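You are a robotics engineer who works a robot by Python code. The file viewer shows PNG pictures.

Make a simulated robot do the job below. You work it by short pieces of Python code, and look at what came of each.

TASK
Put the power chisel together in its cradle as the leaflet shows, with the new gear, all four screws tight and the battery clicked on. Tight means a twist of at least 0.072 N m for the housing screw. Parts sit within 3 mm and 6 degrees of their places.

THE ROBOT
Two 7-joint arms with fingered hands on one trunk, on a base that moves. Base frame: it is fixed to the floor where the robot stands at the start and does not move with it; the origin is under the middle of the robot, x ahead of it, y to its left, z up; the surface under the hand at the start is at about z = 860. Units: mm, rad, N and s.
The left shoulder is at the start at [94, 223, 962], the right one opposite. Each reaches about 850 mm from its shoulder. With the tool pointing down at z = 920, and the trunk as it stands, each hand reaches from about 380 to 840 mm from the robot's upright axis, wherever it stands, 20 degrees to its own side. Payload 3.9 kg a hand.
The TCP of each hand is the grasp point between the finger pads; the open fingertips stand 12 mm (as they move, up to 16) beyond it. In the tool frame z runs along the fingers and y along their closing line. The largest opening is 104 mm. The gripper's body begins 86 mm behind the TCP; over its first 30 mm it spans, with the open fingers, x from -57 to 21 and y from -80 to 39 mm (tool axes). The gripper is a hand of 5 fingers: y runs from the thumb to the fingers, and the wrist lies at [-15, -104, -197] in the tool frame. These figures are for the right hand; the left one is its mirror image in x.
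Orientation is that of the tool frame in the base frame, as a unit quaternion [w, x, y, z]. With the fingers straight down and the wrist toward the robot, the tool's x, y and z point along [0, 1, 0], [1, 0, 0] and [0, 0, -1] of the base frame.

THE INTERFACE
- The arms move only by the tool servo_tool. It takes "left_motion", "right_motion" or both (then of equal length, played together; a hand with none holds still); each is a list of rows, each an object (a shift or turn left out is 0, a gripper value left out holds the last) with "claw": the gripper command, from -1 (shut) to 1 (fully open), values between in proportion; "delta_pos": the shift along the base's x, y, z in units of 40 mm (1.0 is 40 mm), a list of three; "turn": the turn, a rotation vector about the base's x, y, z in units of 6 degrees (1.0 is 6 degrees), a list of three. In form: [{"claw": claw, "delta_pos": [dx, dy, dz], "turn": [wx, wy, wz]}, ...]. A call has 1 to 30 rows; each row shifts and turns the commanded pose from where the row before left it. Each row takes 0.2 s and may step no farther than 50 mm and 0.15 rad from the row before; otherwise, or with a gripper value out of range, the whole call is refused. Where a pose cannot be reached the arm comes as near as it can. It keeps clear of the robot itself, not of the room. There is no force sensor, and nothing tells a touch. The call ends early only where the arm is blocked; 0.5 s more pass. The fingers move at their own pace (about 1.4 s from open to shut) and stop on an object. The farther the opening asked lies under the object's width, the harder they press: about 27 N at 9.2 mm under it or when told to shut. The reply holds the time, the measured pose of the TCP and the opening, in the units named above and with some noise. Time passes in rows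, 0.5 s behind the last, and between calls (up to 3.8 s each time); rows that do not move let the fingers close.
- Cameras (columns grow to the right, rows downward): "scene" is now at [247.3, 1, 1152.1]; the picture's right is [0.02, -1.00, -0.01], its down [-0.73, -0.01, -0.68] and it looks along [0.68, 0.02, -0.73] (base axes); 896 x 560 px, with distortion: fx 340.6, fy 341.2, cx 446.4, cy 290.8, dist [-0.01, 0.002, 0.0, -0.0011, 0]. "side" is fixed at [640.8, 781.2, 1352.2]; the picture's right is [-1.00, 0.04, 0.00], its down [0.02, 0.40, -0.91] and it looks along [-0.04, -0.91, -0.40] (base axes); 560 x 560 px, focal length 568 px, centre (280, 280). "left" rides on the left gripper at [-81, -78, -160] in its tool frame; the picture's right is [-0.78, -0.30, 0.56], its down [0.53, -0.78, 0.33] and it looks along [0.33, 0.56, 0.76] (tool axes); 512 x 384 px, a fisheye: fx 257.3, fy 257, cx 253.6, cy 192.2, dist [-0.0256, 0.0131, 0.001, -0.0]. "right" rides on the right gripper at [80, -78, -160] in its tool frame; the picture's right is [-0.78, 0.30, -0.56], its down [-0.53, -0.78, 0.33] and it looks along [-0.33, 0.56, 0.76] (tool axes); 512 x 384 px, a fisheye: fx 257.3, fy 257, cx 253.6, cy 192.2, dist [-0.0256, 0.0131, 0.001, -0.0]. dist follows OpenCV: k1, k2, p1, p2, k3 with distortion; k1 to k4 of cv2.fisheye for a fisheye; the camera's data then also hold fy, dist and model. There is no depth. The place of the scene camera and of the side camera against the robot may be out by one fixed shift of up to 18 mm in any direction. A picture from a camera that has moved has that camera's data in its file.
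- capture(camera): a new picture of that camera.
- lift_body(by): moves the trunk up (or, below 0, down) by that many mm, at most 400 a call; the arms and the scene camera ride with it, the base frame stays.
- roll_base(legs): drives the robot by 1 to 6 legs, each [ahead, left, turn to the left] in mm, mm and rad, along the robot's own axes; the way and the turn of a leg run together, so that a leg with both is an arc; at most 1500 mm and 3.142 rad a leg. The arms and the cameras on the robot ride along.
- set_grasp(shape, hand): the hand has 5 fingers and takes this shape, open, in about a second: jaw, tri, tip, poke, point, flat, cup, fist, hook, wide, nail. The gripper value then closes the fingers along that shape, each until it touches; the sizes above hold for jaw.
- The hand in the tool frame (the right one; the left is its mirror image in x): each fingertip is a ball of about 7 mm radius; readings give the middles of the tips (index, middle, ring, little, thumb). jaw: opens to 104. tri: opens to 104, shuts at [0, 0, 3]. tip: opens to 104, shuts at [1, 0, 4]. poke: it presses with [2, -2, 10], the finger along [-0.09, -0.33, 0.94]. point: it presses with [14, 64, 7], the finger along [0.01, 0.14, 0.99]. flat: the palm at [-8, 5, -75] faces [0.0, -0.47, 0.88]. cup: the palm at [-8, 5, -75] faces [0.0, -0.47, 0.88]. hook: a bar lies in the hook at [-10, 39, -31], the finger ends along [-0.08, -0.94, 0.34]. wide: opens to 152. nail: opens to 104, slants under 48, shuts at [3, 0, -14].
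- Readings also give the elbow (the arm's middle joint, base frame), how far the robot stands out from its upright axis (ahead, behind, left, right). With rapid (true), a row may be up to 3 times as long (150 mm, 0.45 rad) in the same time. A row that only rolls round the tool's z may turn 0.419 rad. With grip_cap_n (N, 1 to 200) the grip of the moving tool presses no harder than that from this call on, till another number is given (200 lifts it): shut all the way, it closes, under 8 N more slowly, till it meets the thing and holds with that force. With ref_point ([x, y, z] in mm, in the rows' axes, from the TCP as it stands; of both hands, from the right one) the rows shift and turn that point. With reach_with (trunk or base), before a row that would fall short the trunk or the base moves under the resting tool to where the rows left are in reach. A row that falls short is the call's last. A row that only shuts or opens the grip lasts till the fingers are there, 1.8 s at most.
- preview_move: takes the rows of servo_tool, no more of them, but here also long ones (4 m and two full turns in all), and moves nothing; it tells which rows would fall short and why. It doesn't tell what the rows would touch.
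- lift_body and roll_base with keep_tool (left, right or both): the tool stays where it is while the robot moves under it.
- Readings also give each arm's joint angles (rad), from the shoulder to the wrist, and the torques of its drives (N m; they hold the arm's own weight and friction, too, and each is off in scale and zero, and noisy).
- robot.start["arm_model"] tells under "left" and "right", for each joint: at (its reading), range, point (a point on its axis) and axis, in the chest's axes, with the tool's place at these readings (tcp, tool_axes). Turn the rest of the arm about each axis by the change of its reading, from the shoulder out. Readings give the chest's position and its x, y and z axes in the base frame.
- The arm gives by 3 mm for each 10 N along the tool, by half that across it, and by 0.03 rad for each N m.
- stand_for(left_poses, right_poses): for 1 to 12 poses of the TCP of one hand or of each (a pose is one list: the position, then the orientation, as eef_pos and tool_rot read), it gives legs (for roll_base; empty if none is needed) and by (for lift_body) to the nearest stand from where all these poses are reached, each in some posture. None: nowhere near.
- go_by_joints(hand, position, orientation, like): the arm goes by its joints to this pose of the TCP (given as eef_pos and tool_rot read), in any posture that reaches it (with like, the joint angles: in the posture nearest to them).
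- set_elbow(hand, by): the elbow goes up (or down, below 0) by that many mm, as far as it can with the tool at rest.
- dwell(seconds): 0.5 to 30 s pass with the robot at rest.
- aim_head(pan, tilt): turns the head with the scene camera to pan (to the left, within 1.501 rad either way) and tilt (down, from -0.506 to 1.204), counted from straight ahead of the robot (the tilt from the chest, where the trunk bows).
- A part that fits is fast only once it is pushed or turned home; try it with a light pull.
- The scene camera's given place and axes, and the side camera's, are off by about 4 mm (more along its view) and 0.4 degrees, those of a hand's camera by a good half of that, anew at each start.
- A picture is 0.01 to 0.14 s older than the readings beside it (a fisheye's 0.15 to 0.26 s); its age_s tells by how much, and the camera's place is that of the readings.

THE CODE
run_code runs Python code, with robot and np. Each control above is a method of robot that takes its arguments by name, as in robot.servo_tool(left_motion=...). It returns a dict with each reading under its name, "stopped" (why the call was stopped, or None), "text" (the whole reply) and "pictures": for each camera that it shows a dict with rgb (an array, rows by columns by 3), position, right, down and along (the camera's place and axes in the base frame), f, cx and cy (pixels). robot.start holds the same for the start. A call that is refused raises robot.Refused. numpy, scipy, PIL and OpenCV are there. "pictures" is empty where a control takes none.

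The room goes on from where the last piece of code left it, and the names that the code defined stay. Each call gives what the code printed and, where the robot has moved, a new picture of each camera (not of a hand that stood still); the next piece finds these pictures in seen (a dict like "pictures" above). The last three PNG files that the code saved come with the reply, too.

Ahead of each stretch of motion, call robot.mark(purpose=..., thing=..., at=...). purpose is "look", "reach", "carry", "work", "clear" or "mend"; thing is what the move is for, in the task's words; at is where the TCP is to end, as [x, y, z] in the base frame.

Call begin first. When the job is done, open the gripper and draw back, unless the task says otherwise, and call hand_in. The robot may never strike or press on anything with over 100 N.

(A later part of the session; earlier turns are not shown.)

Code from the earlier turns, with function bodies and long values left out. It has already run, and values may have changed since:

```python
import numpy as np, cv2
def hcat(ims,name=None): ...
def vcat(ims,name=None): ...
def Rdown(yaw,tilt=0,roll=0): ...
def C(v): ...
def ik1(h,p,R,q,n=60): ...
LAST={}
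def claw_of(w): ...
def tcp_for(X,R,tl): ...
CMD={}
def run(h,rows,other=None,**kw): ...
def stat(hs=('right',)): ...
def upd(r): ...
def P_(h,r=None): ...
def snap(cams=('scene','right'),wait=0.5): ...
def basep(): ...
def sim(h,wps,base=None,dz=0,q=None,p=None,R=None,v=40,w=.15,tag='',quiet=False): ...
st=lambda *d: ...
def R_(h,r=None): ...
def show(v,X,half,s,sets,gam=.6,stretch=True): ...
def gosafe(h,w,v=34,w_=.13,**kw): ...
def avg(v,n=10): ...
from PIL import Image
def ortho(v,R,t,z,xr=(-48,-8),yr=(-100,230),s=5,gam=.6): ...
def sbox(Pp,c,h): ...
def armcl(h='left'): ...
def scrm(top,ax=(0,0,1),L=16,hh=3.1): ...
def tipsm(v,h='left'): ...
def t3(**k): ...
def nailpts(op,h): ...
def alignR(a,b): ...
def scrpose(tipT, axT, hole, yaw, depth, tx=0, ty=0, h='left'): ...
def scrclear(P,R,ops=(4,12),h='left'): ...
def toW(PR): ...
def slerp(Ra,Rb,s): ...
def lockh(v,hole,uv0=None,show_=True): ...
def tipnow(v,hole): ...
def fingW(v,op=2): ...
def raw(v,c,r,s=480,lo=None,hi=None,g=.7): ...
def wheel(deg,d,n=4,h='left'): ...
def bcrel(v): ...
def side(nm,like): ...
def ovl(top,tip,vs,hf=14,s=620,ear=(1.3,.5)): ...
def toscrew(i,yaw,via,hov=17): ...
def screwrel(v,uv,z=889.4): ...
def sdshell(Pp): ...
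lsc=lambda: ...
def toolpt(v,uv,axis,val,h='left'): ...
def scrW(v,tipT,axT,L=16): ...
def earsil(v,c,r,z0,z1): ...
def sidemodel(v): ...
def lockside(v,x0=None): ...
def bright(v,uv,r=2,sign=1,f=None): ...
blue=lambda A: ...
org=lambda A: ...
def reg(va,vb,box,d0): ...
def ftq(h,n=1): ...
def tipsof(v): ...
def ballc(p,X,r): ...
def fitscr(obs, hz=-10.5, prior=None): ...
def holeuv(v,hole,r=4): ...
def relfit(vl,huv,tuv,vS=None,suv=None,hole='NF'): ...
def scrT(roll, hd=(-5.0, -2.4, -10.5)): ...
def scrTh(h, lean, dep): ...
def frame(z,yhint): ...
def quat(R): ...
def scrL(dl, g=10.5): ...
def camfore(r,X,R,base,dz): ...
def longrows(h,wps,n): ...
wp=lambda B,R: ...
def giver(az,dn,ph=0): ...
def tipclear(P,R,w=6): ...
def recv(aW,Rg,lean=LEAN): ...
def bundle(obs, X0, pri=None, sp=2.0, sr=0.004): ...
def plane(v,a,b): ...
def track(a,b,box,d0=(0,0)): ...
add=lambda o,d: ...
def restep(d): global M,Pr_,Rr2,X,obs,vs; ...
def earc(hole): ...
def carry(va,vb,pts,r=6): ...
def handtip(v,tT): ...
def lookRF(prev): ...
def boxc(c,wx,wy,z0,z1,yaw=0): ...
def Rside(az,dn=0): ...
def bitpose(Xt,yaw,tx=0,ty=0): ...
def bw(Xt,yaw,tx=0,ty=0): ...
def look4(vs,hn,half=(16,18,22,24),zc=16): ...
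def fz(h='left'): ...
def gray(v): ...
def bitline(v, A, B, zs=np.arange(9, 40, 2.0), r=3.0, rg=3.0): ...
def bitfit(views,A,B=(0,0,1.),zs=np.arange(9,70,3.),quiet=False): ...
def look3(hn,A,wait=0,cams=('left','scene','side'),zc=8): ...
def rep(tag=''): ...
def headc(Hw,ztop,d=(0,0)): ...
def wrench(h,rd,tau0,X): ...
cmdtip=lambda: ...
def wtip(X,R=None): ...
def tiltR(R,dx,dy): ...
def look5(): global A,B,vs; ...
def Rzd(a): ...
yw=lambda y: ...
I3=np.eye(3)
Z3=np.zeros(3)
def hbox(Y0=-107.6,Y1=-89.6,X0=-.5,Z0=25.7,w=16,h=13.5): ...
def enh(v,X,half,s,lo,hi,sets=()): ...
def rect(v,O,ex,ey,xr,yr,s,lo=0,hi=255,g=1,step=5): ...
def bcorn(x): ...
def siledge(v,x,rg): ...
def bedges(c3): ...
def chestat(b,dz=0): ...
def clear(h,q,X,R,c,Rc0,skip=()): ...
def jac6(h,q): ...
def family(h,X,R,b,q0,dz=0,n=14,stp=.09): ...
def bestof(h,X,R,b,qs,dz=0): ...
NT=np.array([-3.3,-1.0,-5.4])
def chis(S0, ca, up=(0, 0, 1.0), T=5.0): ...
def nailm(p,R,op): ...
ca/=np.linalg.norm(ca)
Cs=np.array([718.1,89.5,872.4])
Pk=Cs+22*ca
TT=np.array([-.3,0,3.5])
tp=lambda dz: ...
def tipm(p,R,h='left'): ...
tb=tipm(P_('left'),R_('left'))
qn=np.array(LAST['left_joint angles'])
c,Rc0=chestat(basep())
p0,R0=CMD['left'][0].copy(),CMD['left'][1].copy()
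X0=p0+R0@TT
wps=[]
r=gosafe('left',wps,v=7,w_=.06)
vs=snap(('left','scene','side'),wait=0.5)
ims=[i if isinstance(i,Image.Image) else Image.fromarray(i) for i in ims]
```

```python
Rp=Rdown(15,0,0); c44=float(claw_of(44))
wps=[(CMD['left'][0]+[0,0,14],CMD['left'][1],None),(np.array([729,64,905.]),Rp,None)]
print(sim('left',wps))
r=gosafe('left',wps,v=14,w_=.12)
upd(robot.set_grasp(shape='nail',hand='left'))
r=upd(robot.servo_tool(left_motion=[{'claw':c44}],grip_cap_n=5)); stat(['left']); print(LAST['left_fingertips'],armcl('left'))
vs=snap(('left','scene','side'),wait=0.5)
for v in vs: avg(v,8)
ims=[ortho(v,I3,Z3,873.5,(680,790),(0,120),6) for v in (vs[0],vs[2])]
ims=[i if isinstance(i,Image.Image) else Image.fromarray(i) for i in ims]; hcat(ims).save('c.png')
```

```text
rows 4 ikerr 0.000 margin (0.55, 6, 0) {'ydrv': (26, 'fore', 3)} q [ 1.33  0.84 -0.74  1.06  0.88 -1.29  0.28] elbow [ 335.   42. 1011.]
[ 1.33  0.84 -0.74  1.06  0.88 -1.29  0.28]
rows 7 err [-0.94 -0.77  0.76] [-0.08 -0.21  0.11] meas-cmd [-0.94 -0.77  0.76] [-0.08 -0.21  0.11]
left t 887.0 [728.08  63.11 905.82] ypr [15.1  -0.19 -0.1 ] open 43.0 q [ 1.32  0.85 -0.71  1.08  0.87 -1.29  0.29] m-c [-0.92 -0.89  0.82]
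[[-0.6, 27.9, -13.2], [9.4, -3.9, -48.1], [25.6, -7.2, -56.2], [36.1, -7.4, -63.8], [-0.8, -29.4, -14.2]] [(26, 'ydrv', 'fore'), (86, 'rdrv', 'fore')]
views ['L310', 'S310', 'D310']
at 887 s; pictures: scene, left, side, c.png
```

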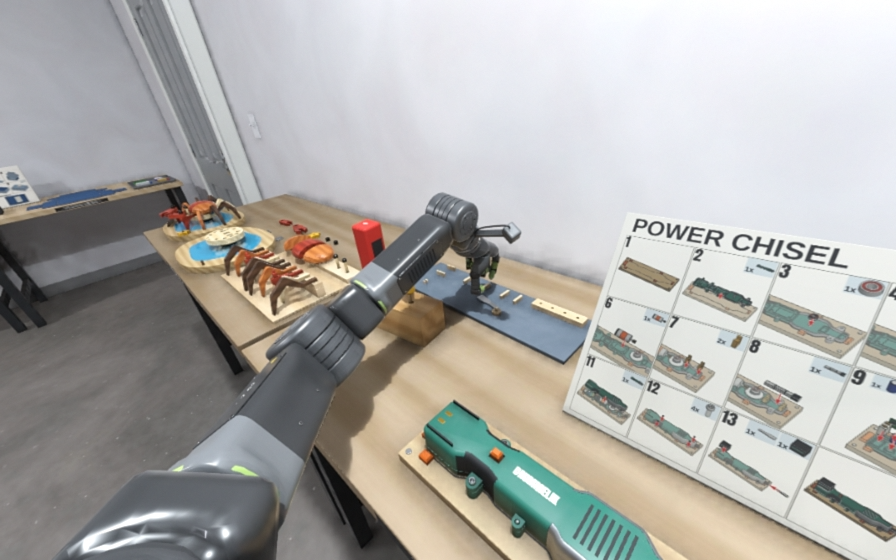

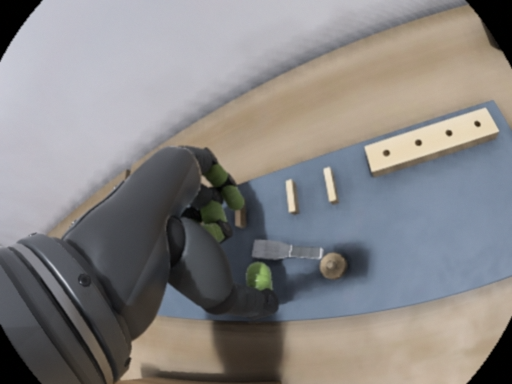

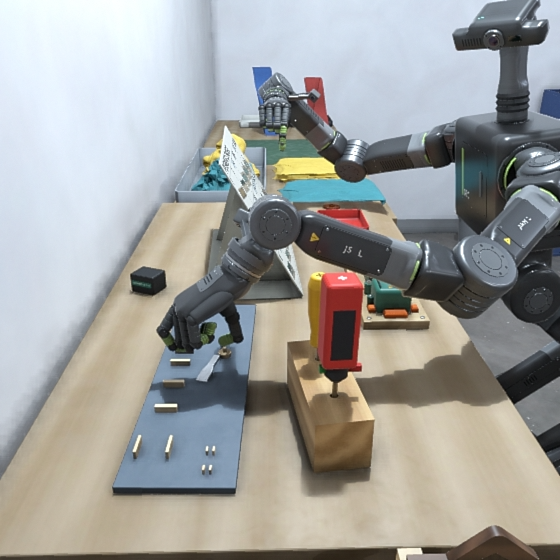

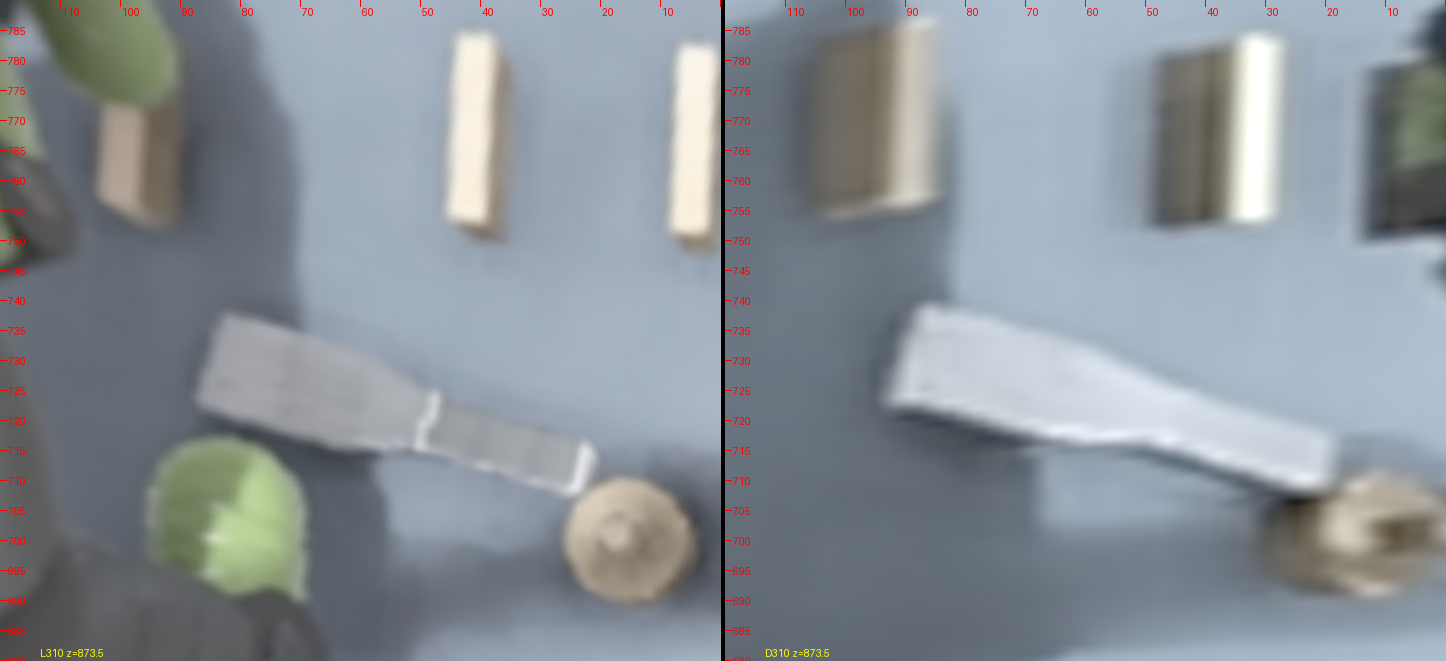

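```python
ca=np.array([18.3,65,0]); ca/=np.linalg.norm(ca); Cs=np.array([712.2,21.5,872.6])
Rp=Rdown(16,-1.2,0); yh=np.array([np.cos(np.radians(16)),np.sin(np.radians(16)),0]); Pk=np.array([714.7,67.0,869.4]); Hw=Pk.copy()
tp=lambda dz,t=0: tcp_for(Pk+[0,0,dz]+t*yh,Rp,NT)
robot.mark(purpose='mend',thing='chisel',at=[float(x) for x in tp(0).round(0)])
print(sim('left',[(tp(4,5),Rp,None),(tp(0,0),Rp,None)]))
r=gosafe('left',[(tp(3.5,5.5),Rp,None)],v=13); TL0=np.array(LAST['left_joint torques'])
print((P_('left')+R_('left')@NT-Pk).round(1),armcl('left'))
vs=snap(('left','side'),wait=0)
hcat([show(v,Pk+[8,0,3],40,620,[((255,0,0),chis(Cs,ca)),((0,0,255),nailm(P_('left'),R_('left'),47))],gam=.8) for v in vs]).save('c.png')
```

```text
rows 2 ikerr 0.000 margin (0.76, 6, 0) {'ydrv': (11, 'fore', 1), 'block': (56, 'palm', 1)} q [ 1.19  0.9  -0.71  1.16  0.87 -1.2   0.35] elbow [312.  55. 989.]
[ 1.19  0.9  -0.71  1.16  0.87 -1.2   0.35]
rows 5 err [ 1.46 -1.04  0.71] [-0.1   0.08  0.01] meas-cmd [ 1.46 -1.04  0.71] [-0.1   0.08  0.01]
[6.8 0.5 4.2] [(11, 'ydrv', 'fore'), (69, 'block', 'fore')]
views ['L311', 'D311']
at 889 s; pictures: scene, left, side, c.png
```

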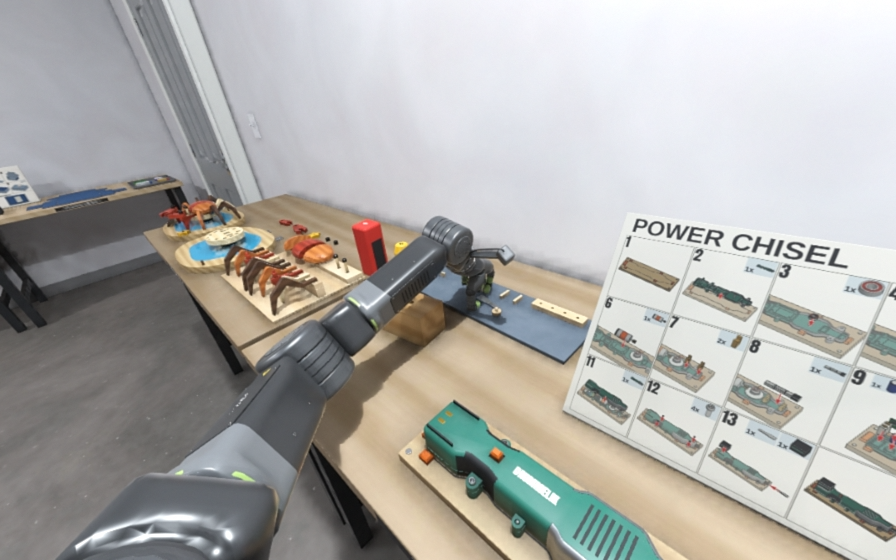

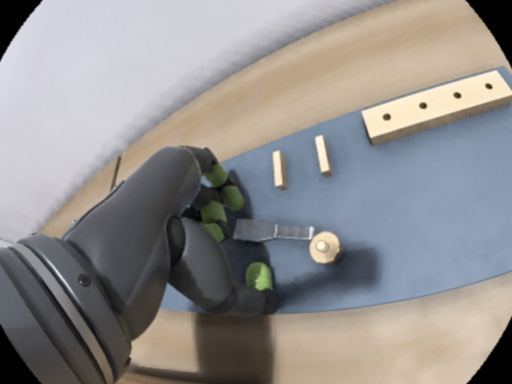

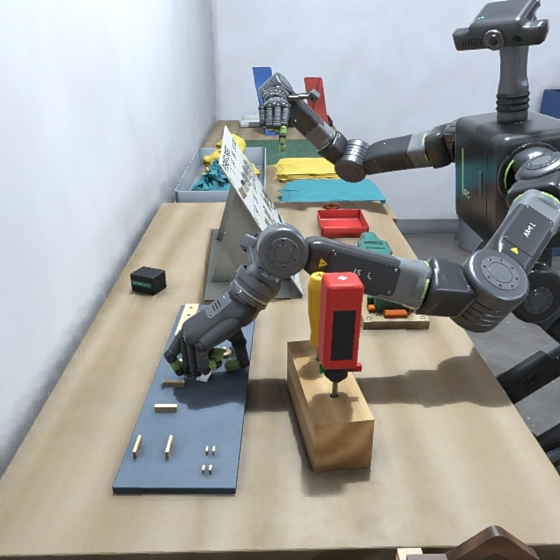

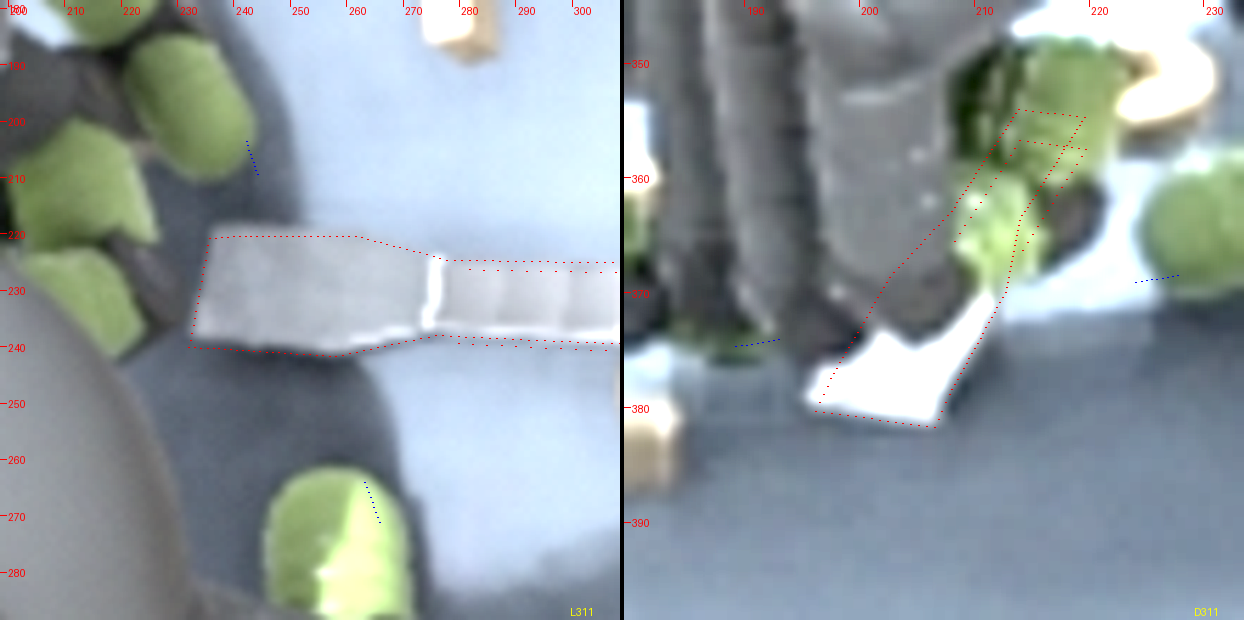

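```python
run('left',[st(0,0,-2.5),st(0,0,-2.2)]); print((P_('left')+R_('left')@NT-Pk).round(1),fz().round(1),LAST['left_fingertips'][0],LAST['left_fingertips'][4])
F_=fz()[2]
if F_<1.2:
    run('left',[st(0,0,-1.0)]); print((P_('left')+R_('left')@NT-Pk).round(1),fz().round(1),LAST['left_fingertips'][0],LAST['left_fingertips'][4])
rows=[dict(st(*(-yh*1.5)),claw=float(claw_of(w))) for w in (38,33,28,25)]+[st(0,0,0)]*2
run('left',rows); print((P_('left')+R_('left')@NT-Pk).round(1),fz().round(1),LAST['left_opening'],LAST['left_fingertips'][0],LAST['left_fingertips'][4])
vs=snap(('left','side'),wait=0.5); print(LAST['left_opening'])
ca2=np.array([np.cos(np.radians(106)),np.sin(np.radians(106)),0]); Cs2=np.r_[Pk[:2],872.6]-46*ca2
hcat([show(v,Pk+[0,0,3],45,620,[((255,0,0),chis(Cs2,ca2)),((0,0,255),nailm(P_('left'),R_('left'),29))],gam=.8) for v in vs]).save('c.png')
```

```text
[ 5.3  1.3 -0.7] [-1.  -0.6  1.8] [-0.8, 28.8, -14.1] [-1.8, -29.0, -15.3]
[ 0.4  0.4 -0.3] [-1.4 -0.5  1. ] 26.8 [-2.3, 19.3, -14.6] [-2.1, -18.8, -15.4]
views ['L312', 'D312']
26.1
at 893 s; pictures: scene, left, side, c.png
```

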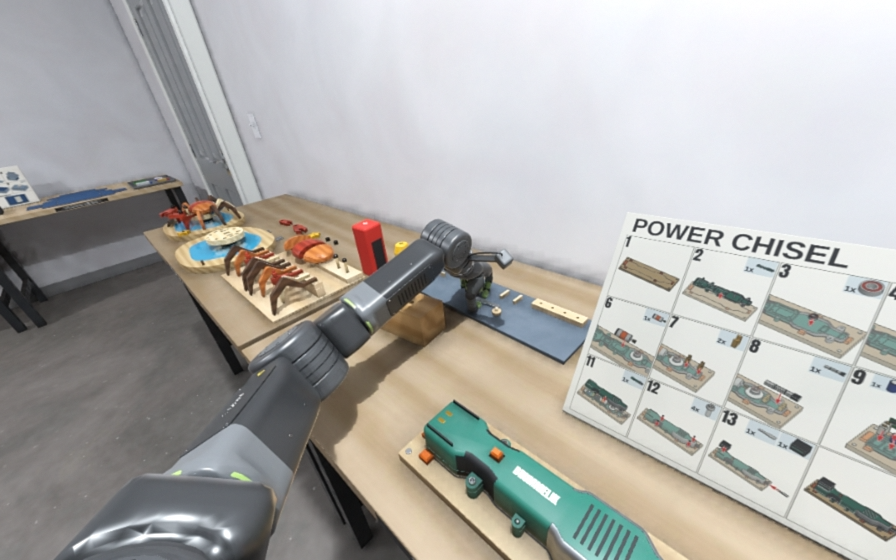

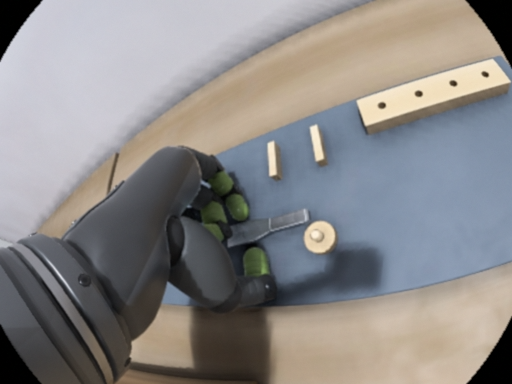

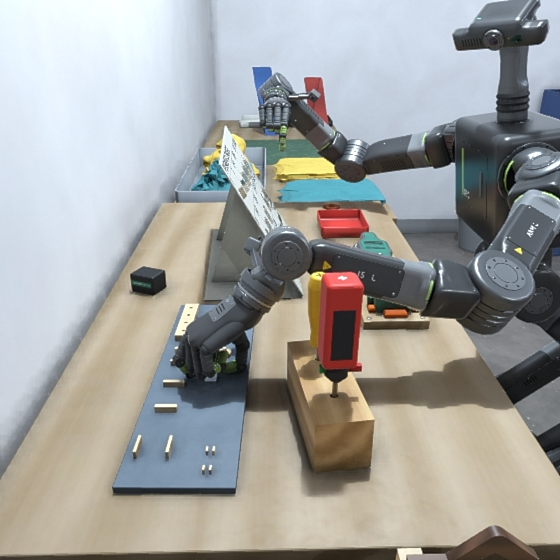

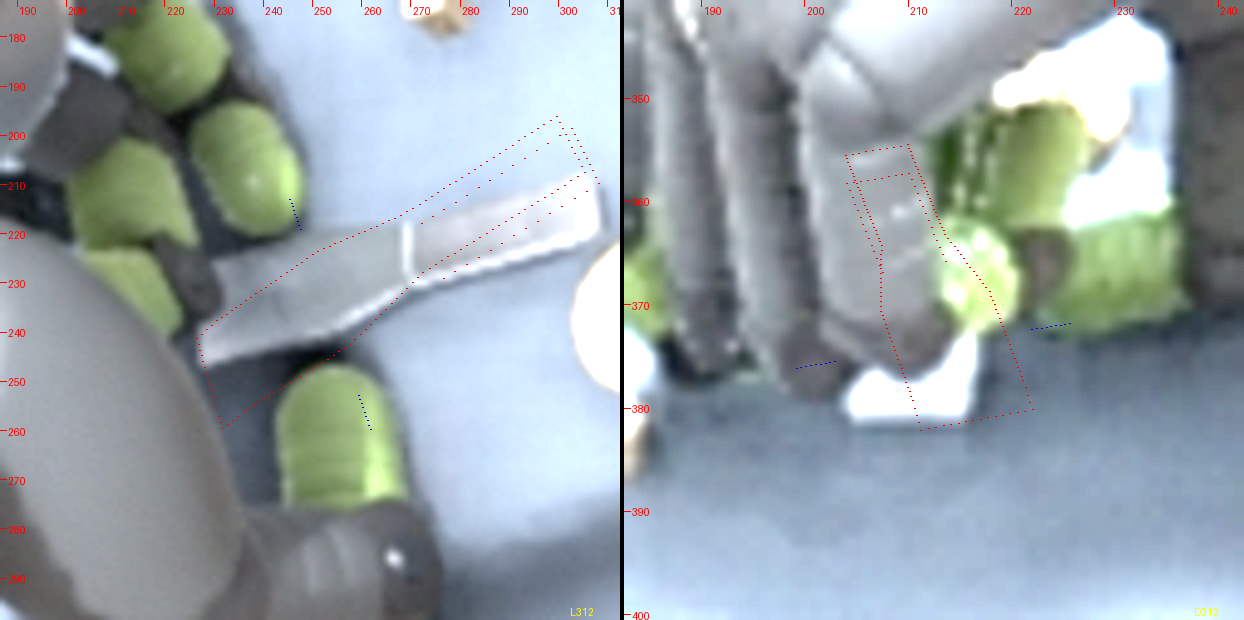

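```python
r=upd(robot.servo_tool(left_motion=[{'claw':-1.0}],grip_cap_n=5)); print(r['stopped']); stat(['left']); print(fz().round(1),LAST['left_fingertips'][0],LAST['left_fingertips'][4])
vs=snap(('left','side','scene'),wait=0.5); print(LAST['left_opening'],LAST['left_fingertips'][0],LAST['left_fingertips'][4])
for v in vs: avg(v,5)
hcat([show(v,Pk+[0,0,3],45,620,[((255,0,0),chis(Cs2,ca2))],gam=.8) for v in vs]).save('c.png')
```

```text
None
left t 893.6 [716.4   70.13 864.1 ] ypr [15.94 -1.14 -0.14] open 12.4 q [ 1.2   0.91 -0.72  1.16  0.89 -1.2   0.36] m-c [ 2.02 -0.21  1.27]
[ 1.  -0.3  1.7] [-3.4, 11.8, -12.3] [-2.7, -15.5, -14.4]
views ['L313', 'D313', 'S313']
12.0 [-3.6, 12.3, -14.7] [-3.5, -15.0, -15.7]
at 894 s; pictures: scene, left, side, c.png
```

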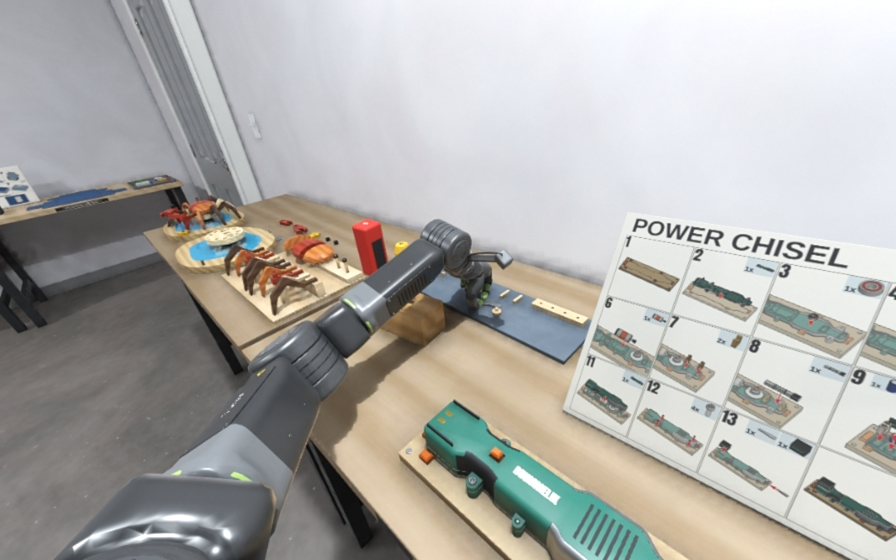

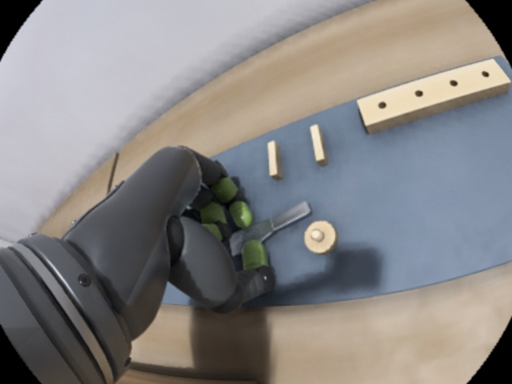

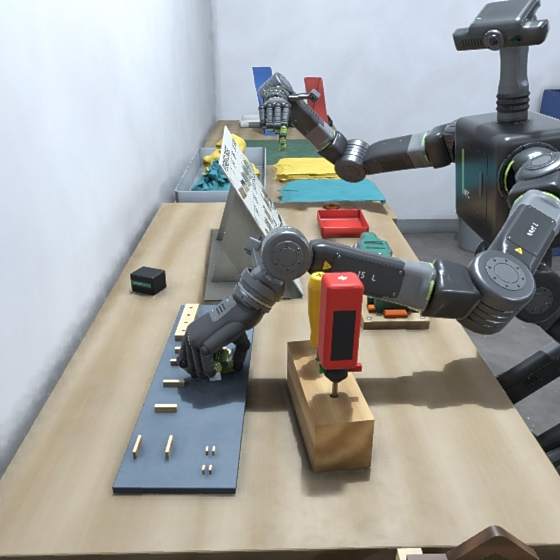

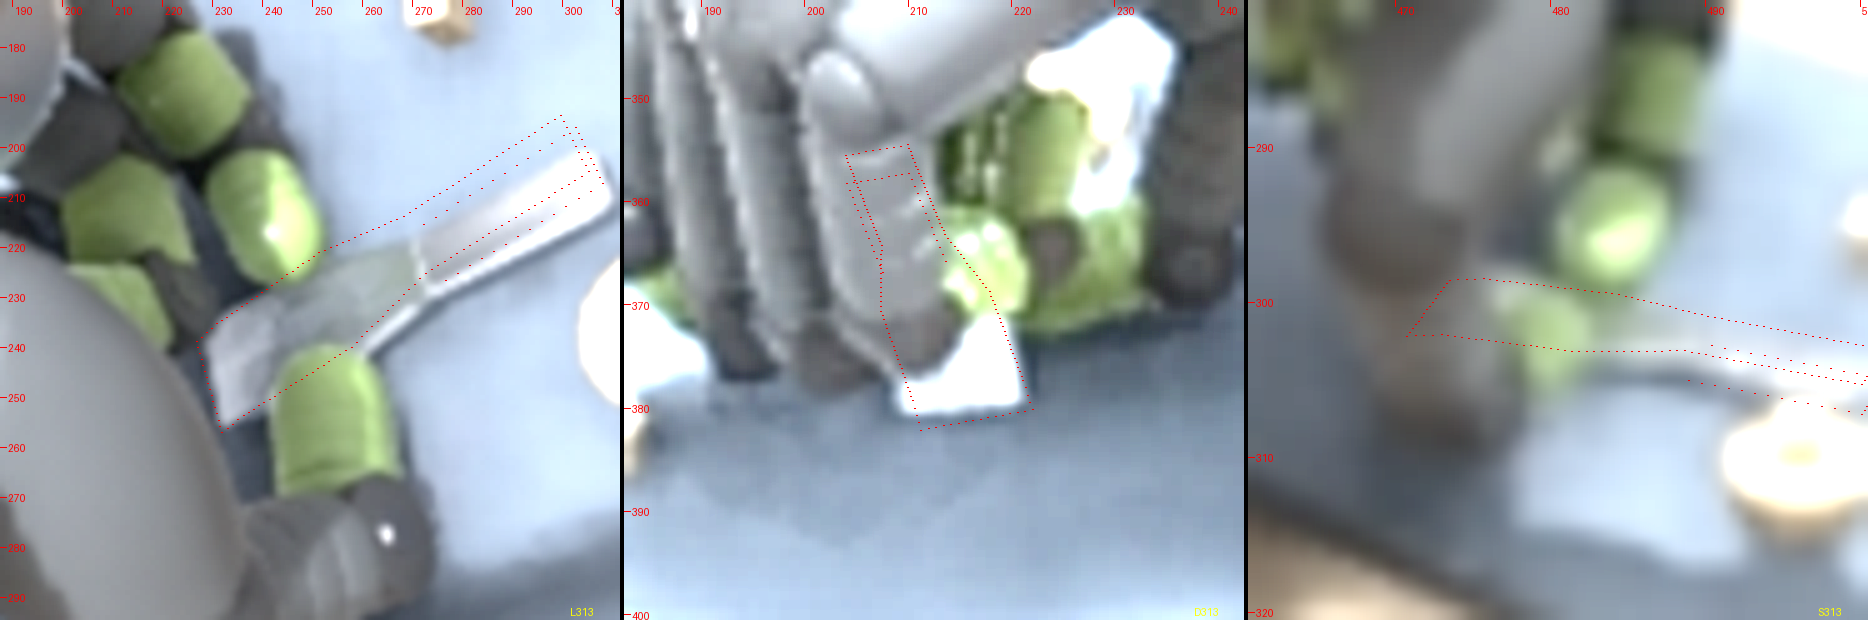

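```python
robot.mark(purpose='carry',thing='chisel',at=[400,-475,900])
run('left',[st(0,0,3),st(0,0,6),st(0,0,8)]); stat(['left']); print(LAST['left_fingertips'][0],LAST['left_fingertips'][4])
vs=snap(('left','side','scene'),wait=0.5); print(LAST['left_opening'])
for v in vs: avg(v,5)
hcat([show(v,Pk+[5,-10,15],48,620,[((255,0,0),chis(Cs2+[0,0,15.5],ca2))],gam=.8) for v in vs]).save('c.png')
```

```text
left t 895.3 [715.08  68.19 880.06] ypr [15.88 -1.19 -0.07] open 10.4 q [ 1.22  0.91 -0.72  1.17  0.89 -1.24  0.35] m-c [ 0.7  -2.16  0.24]
[-4.1, 12.9, -12.9] [-2.5, -14.4, -15.6]
views ['L314', 'D314', 'S314']
10.4
at 896 s; pictures: scene, left, side, c.png
```

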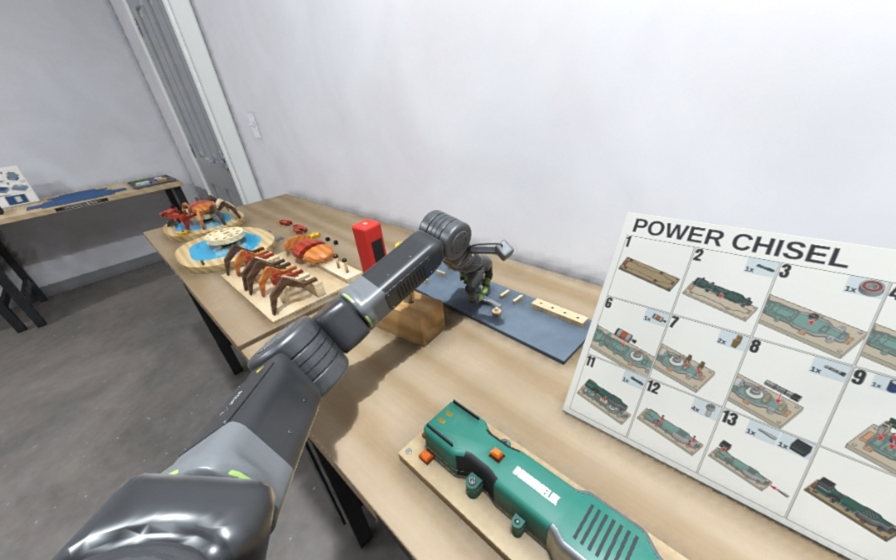

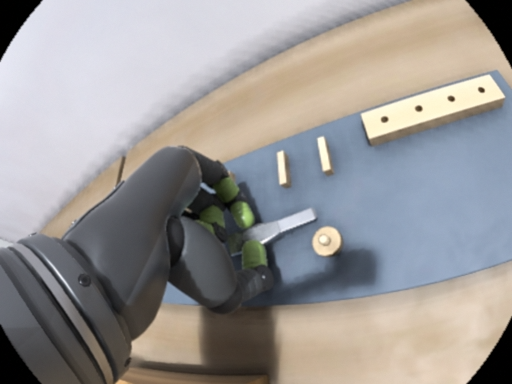

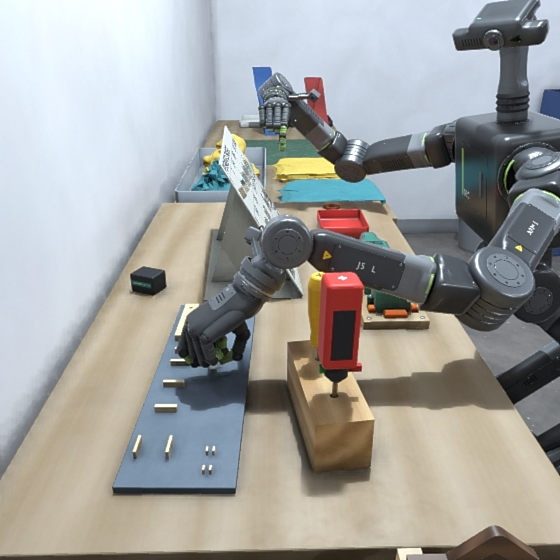

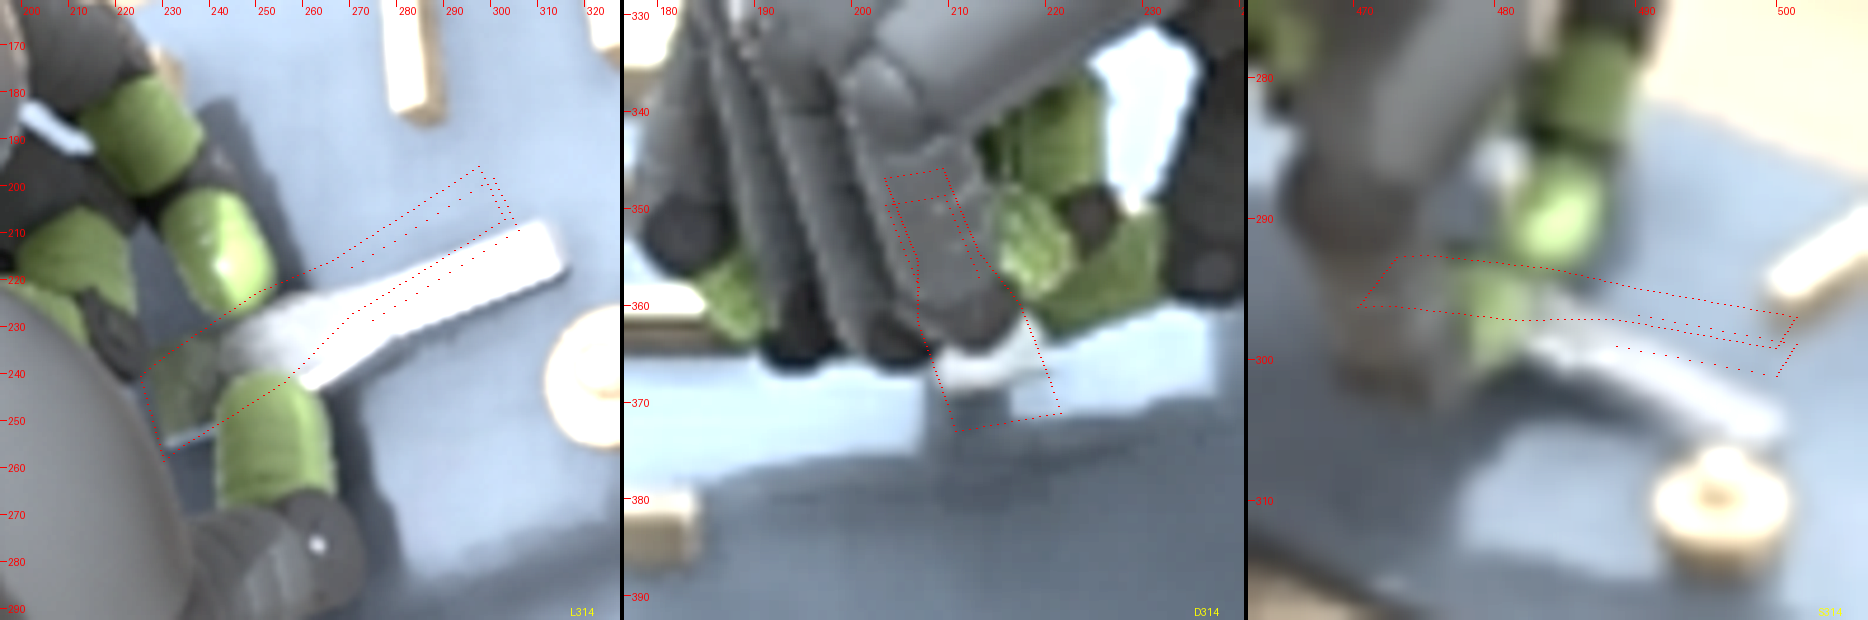

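```python
robot.mark(purpose='mend',thing='chisel',at=[715,68,865])
run('left',[st(0,0,-7),st(0,0,-6),st(0,0,-2.5)]); stat(['left']); print(fz().round(1))
for cap in (12,20):
    r=upd(robot.servo_tool(left_motion=[{'claw':-1.0}],grip_cap_n=cap)); print(cap,LAST['left_opening'],LAST['left_fingertips'][0],LAST['left_fingertips'][4],fz().round(1))
    if LAST['left_opening']<6: break
vs=snap(('left','side','scene'),wait=0.5); print(LAST['left_opening'],LAST['left_fingertips'][0],LAST['left_fingertips'][4])
for v in vs: avg(v,5)
hcat([show(v,Pk+[5,-10,3],48,620,[((255,0,0),chis(Cs2,ca2))],gam=.8) for v in vs]).save('c.png')
```

```text
left t 896.6 [714.7   71.09 865.83] ypr [15.96 -1.1  -0.08] open 10.4 q [ 1.2   0.91 -0.72  1.16  0.88 -1.2   0.35] m-c [0.32 0.75 1.5 ]
[-1.1 -1.2  2.9]
12 9.9 [-4.8, 10.5, -13.4] [-2.5, -14.4, -15.6] [0.1 0.4 2.3]
20 8.8 [-3.8, 11.5, -13.4] [-2.5, -14.4, -15.6] [-0.6 -0.5  3.3]
views ['L315', 'D315', 'S315']
8.6 [-2.3, 10.6, -13.0] [-2.5, -14.4, -15.6]
at 899 s; pictures: scene, left, side, c.png
```

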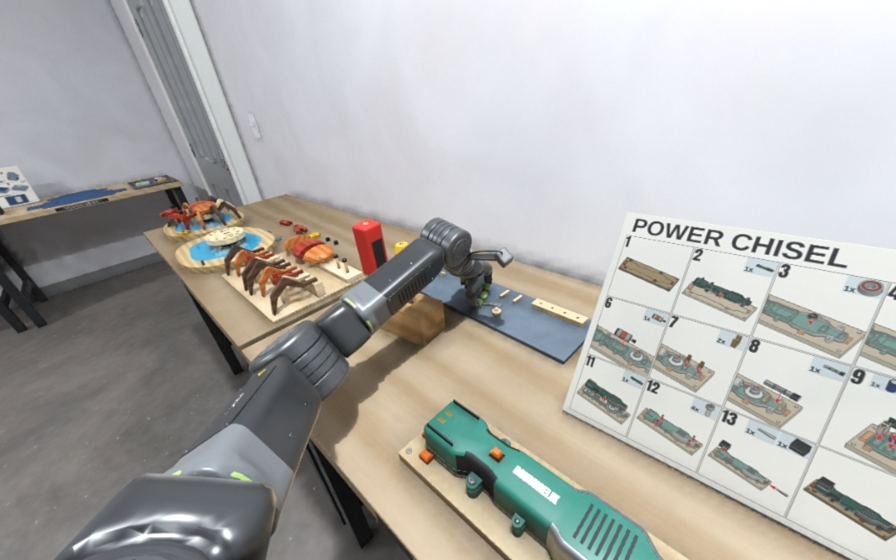

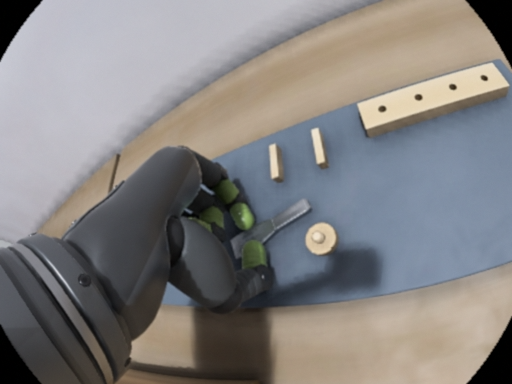

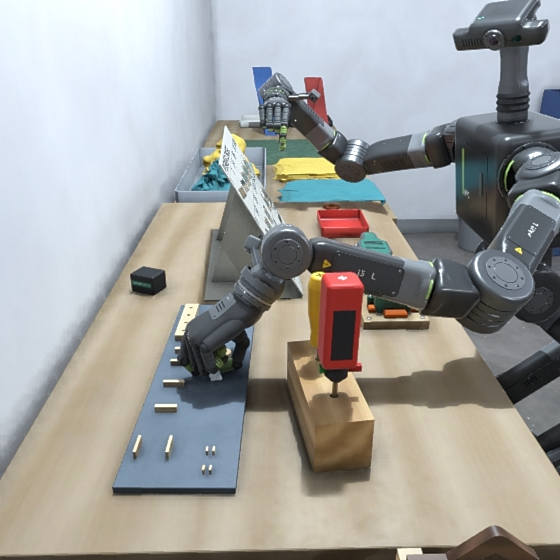

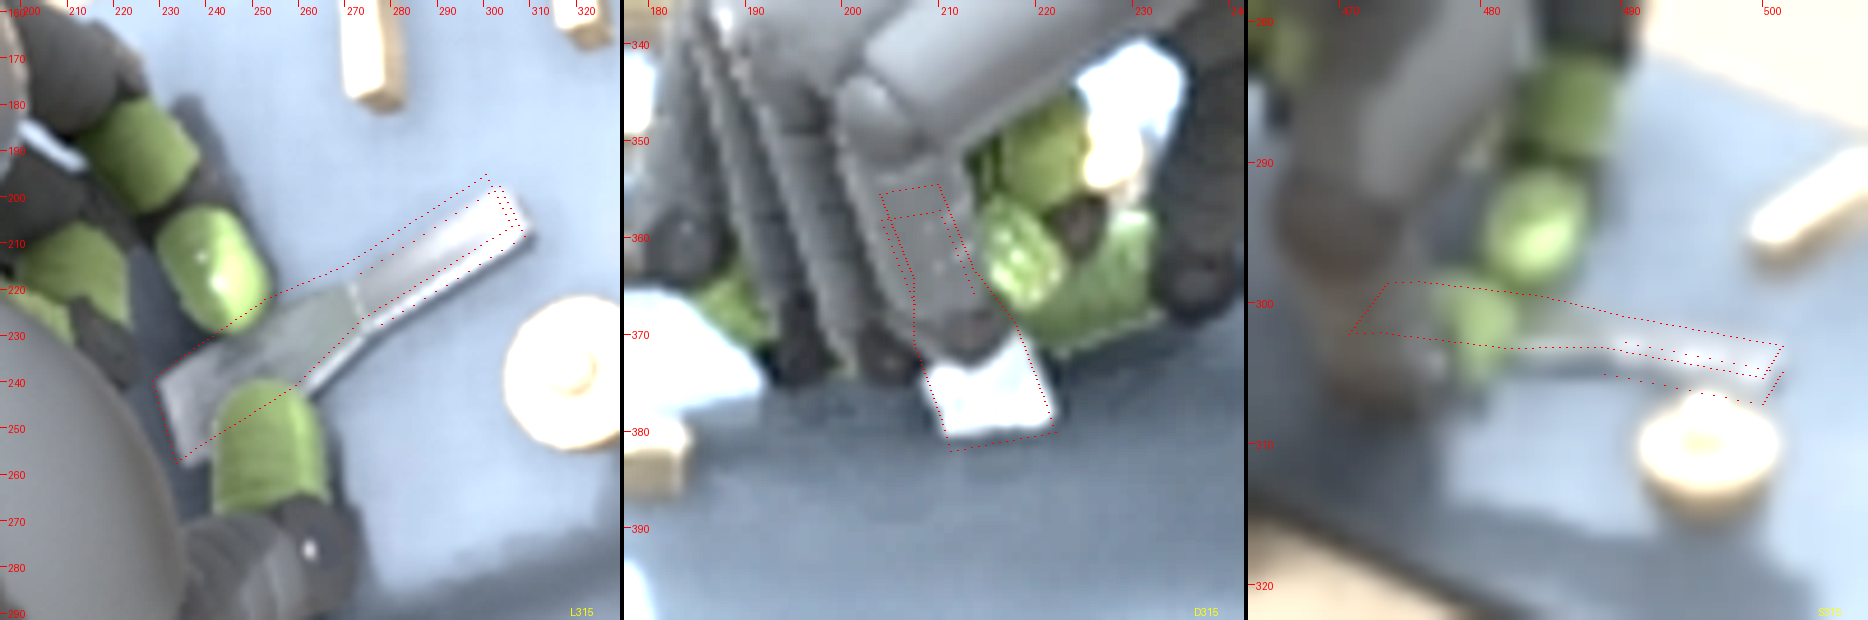

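```python
robot.mark(purpose='carry',thing='chisel',at=[400,-475,900])
run('left',[st(0,0,3),st(0,0,6),st(0,0,8)]); stat(['left']); print(LAST['left_fingertips'][0],LAST['left_fingertips'][4])
vs=snap(('left','side','scene'),wait=0.5); print(LAST['left_opening'])
for v in vs: avg(v,5)
hcat([show(v,Pk+[5,-10,15],48,620,[((255,0,0),chis(Cs2+[0,0,15],ca2))],gam=.8) for v in vs]).save('c.png')
```

```text
left t 899.6 [715.79  69.   880.53] ypr [15.89 -1.02 -0.06] open 7.5 q [ 1.22  0.91 -0.71  1.17  0.88 -1.24  0.35] m-c [ 1.41 -1.34 -0.79]
[-4.2, 9.1, -15.6] [-2.5, -15.0, -12.4]
views ['L316', 'D316', 'S316']
6.6
at 900 s; pictures: scene, left, side, c.png
```

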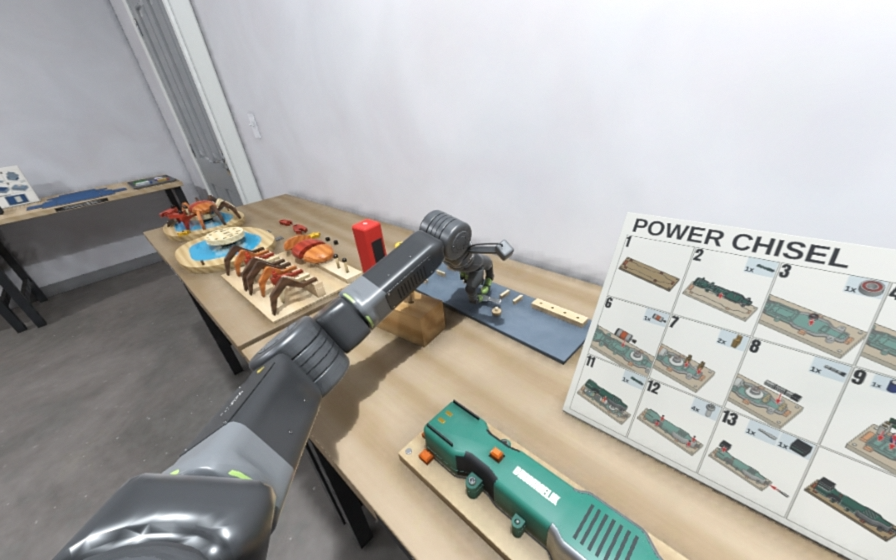

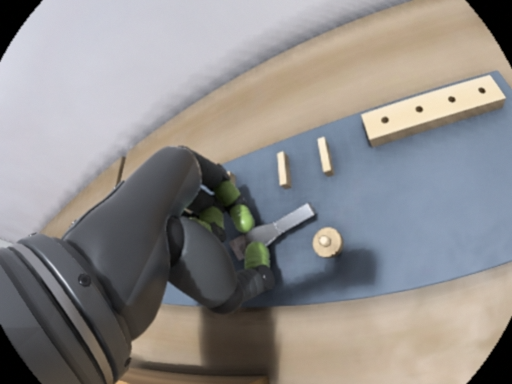

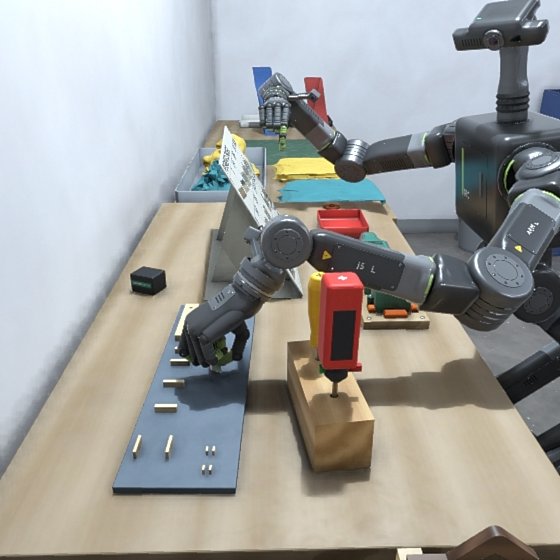

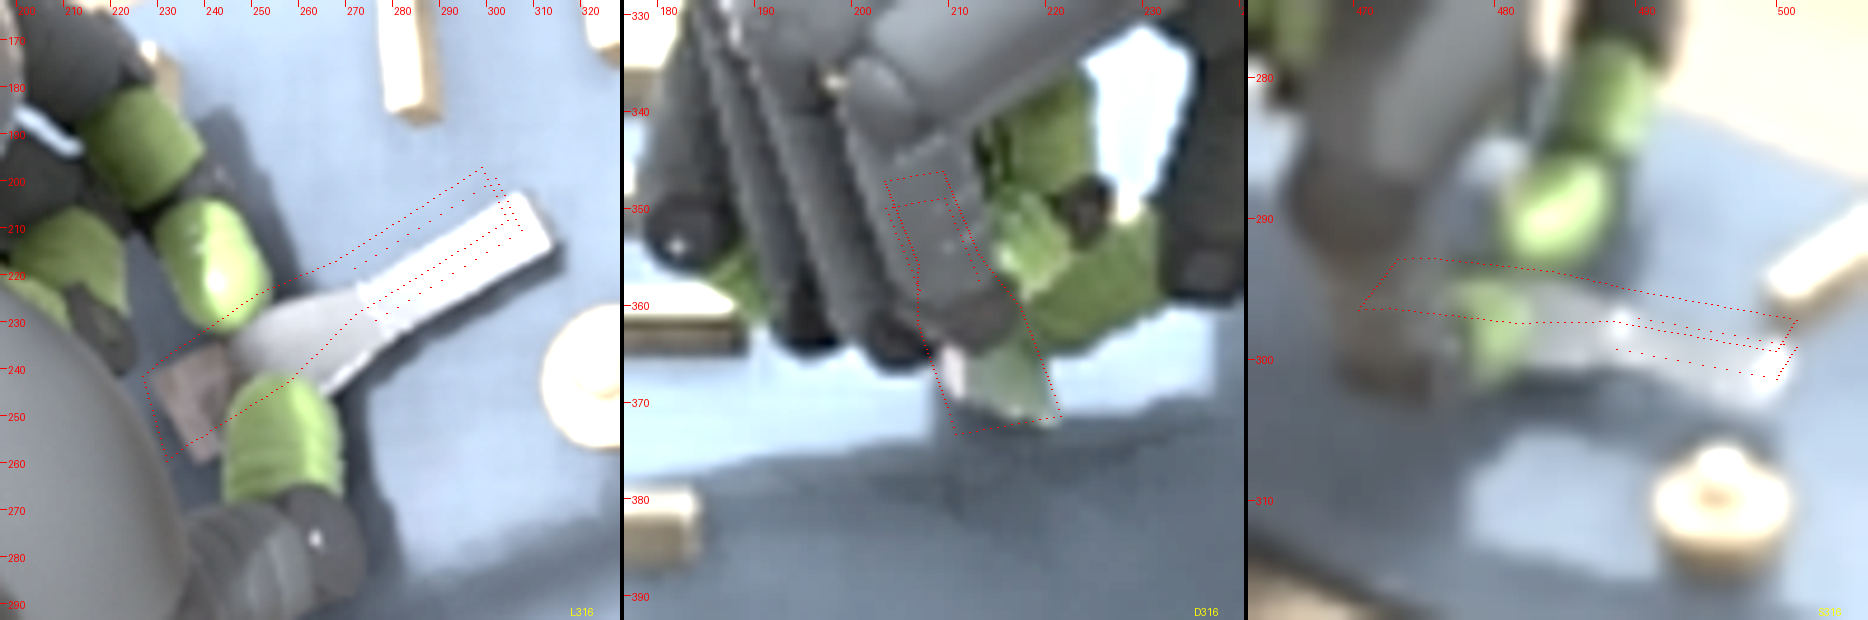

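```python
robot.mark(purpose='mend',thing='chisel',at=[766,48,875])
r=upd(robot.servo_tool(left_motion=[st(0,0,0)],grip_cap_n=13)); print(LAST['left_opening'],LAST['left_fingertips'][0],LAST['left_fingertips'][4])
Rp=Rdown(9,-1.2,0); Pk=np.array([764.,46.5,878.3])
wps=[(CMD['left'][0]+[4,-2,10],CMD['left'][1],None),(tcp_for(Pk+[0,0,17],Rp,NT),Rp,None)]
print(sim('left',wps))
r=gosafe('left',wps,v=10,w_=.05); stat(['left']); print(LAST['left_fingertips'][0],LAST['left_fingertips'][4],armcl('left'))
vs=snap(('left','side','scene'),wait=0.5); print(LAST['left_opening'])
for v in vs: avg(v,5)
ca2=np.array([np.cos(np.radians(97)),np.sin(np.radians(97)),0]); Cs2=Pk+[0,0,2.5]-47*ca2
rests=boxc([766.5,3.5],32,6,869.4,878.3,0)+boxc([766.5,39.4],32,6,869.4,878.3,0)
hcat([show(v,Pk+[0,-15,10],50,620,[((255,0,0),chis(Cs2+[0,0,17],ca2)),((0,0,255),rests)],gam=.8) for v in vs]).save('c.png')
```

```text
4.4 [-4.5, 4.9, -15.5] [-2.5, -6.3, -18.6]
 rows 2 ikerr 0.000 margin (0.78, 6, 0) {'ydrv': (21, 'fore', 0)} q [ 1.38  0.73 -0.74  0.86  0.9  -1.18  0.11] elbow [ 362.   16. 1014.]
[ 1.38  0.73 -0.74  0.86  0.9  -1.18  0.11]
rows 8 err [ 1.61 -0.93 -0.49] [ 0.22 -0.    0.26] meas-cmd [ 1.61 -0.93 -0.49] [ 0.22 -0.    0.26]
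left t 903.0 [766.19  49.01 889.43] ypr [ 9.26 -1.23  0.22] open 0.0 q [ 1.37  0.73 -0.73  0.87  0.89 -1.18  0.11] m-c [ 1.61 -0.93 -0.49]
[-4.9, 3.6, -14.5] [-3.1, -5.2, -16.1] [(29, 'ydrv', 'fore'), (87, 'block', 'fore')]
views ['L317', 'D317', 'S317']
0.0
at 904 s; pictures: scene, left, side, c.png
```

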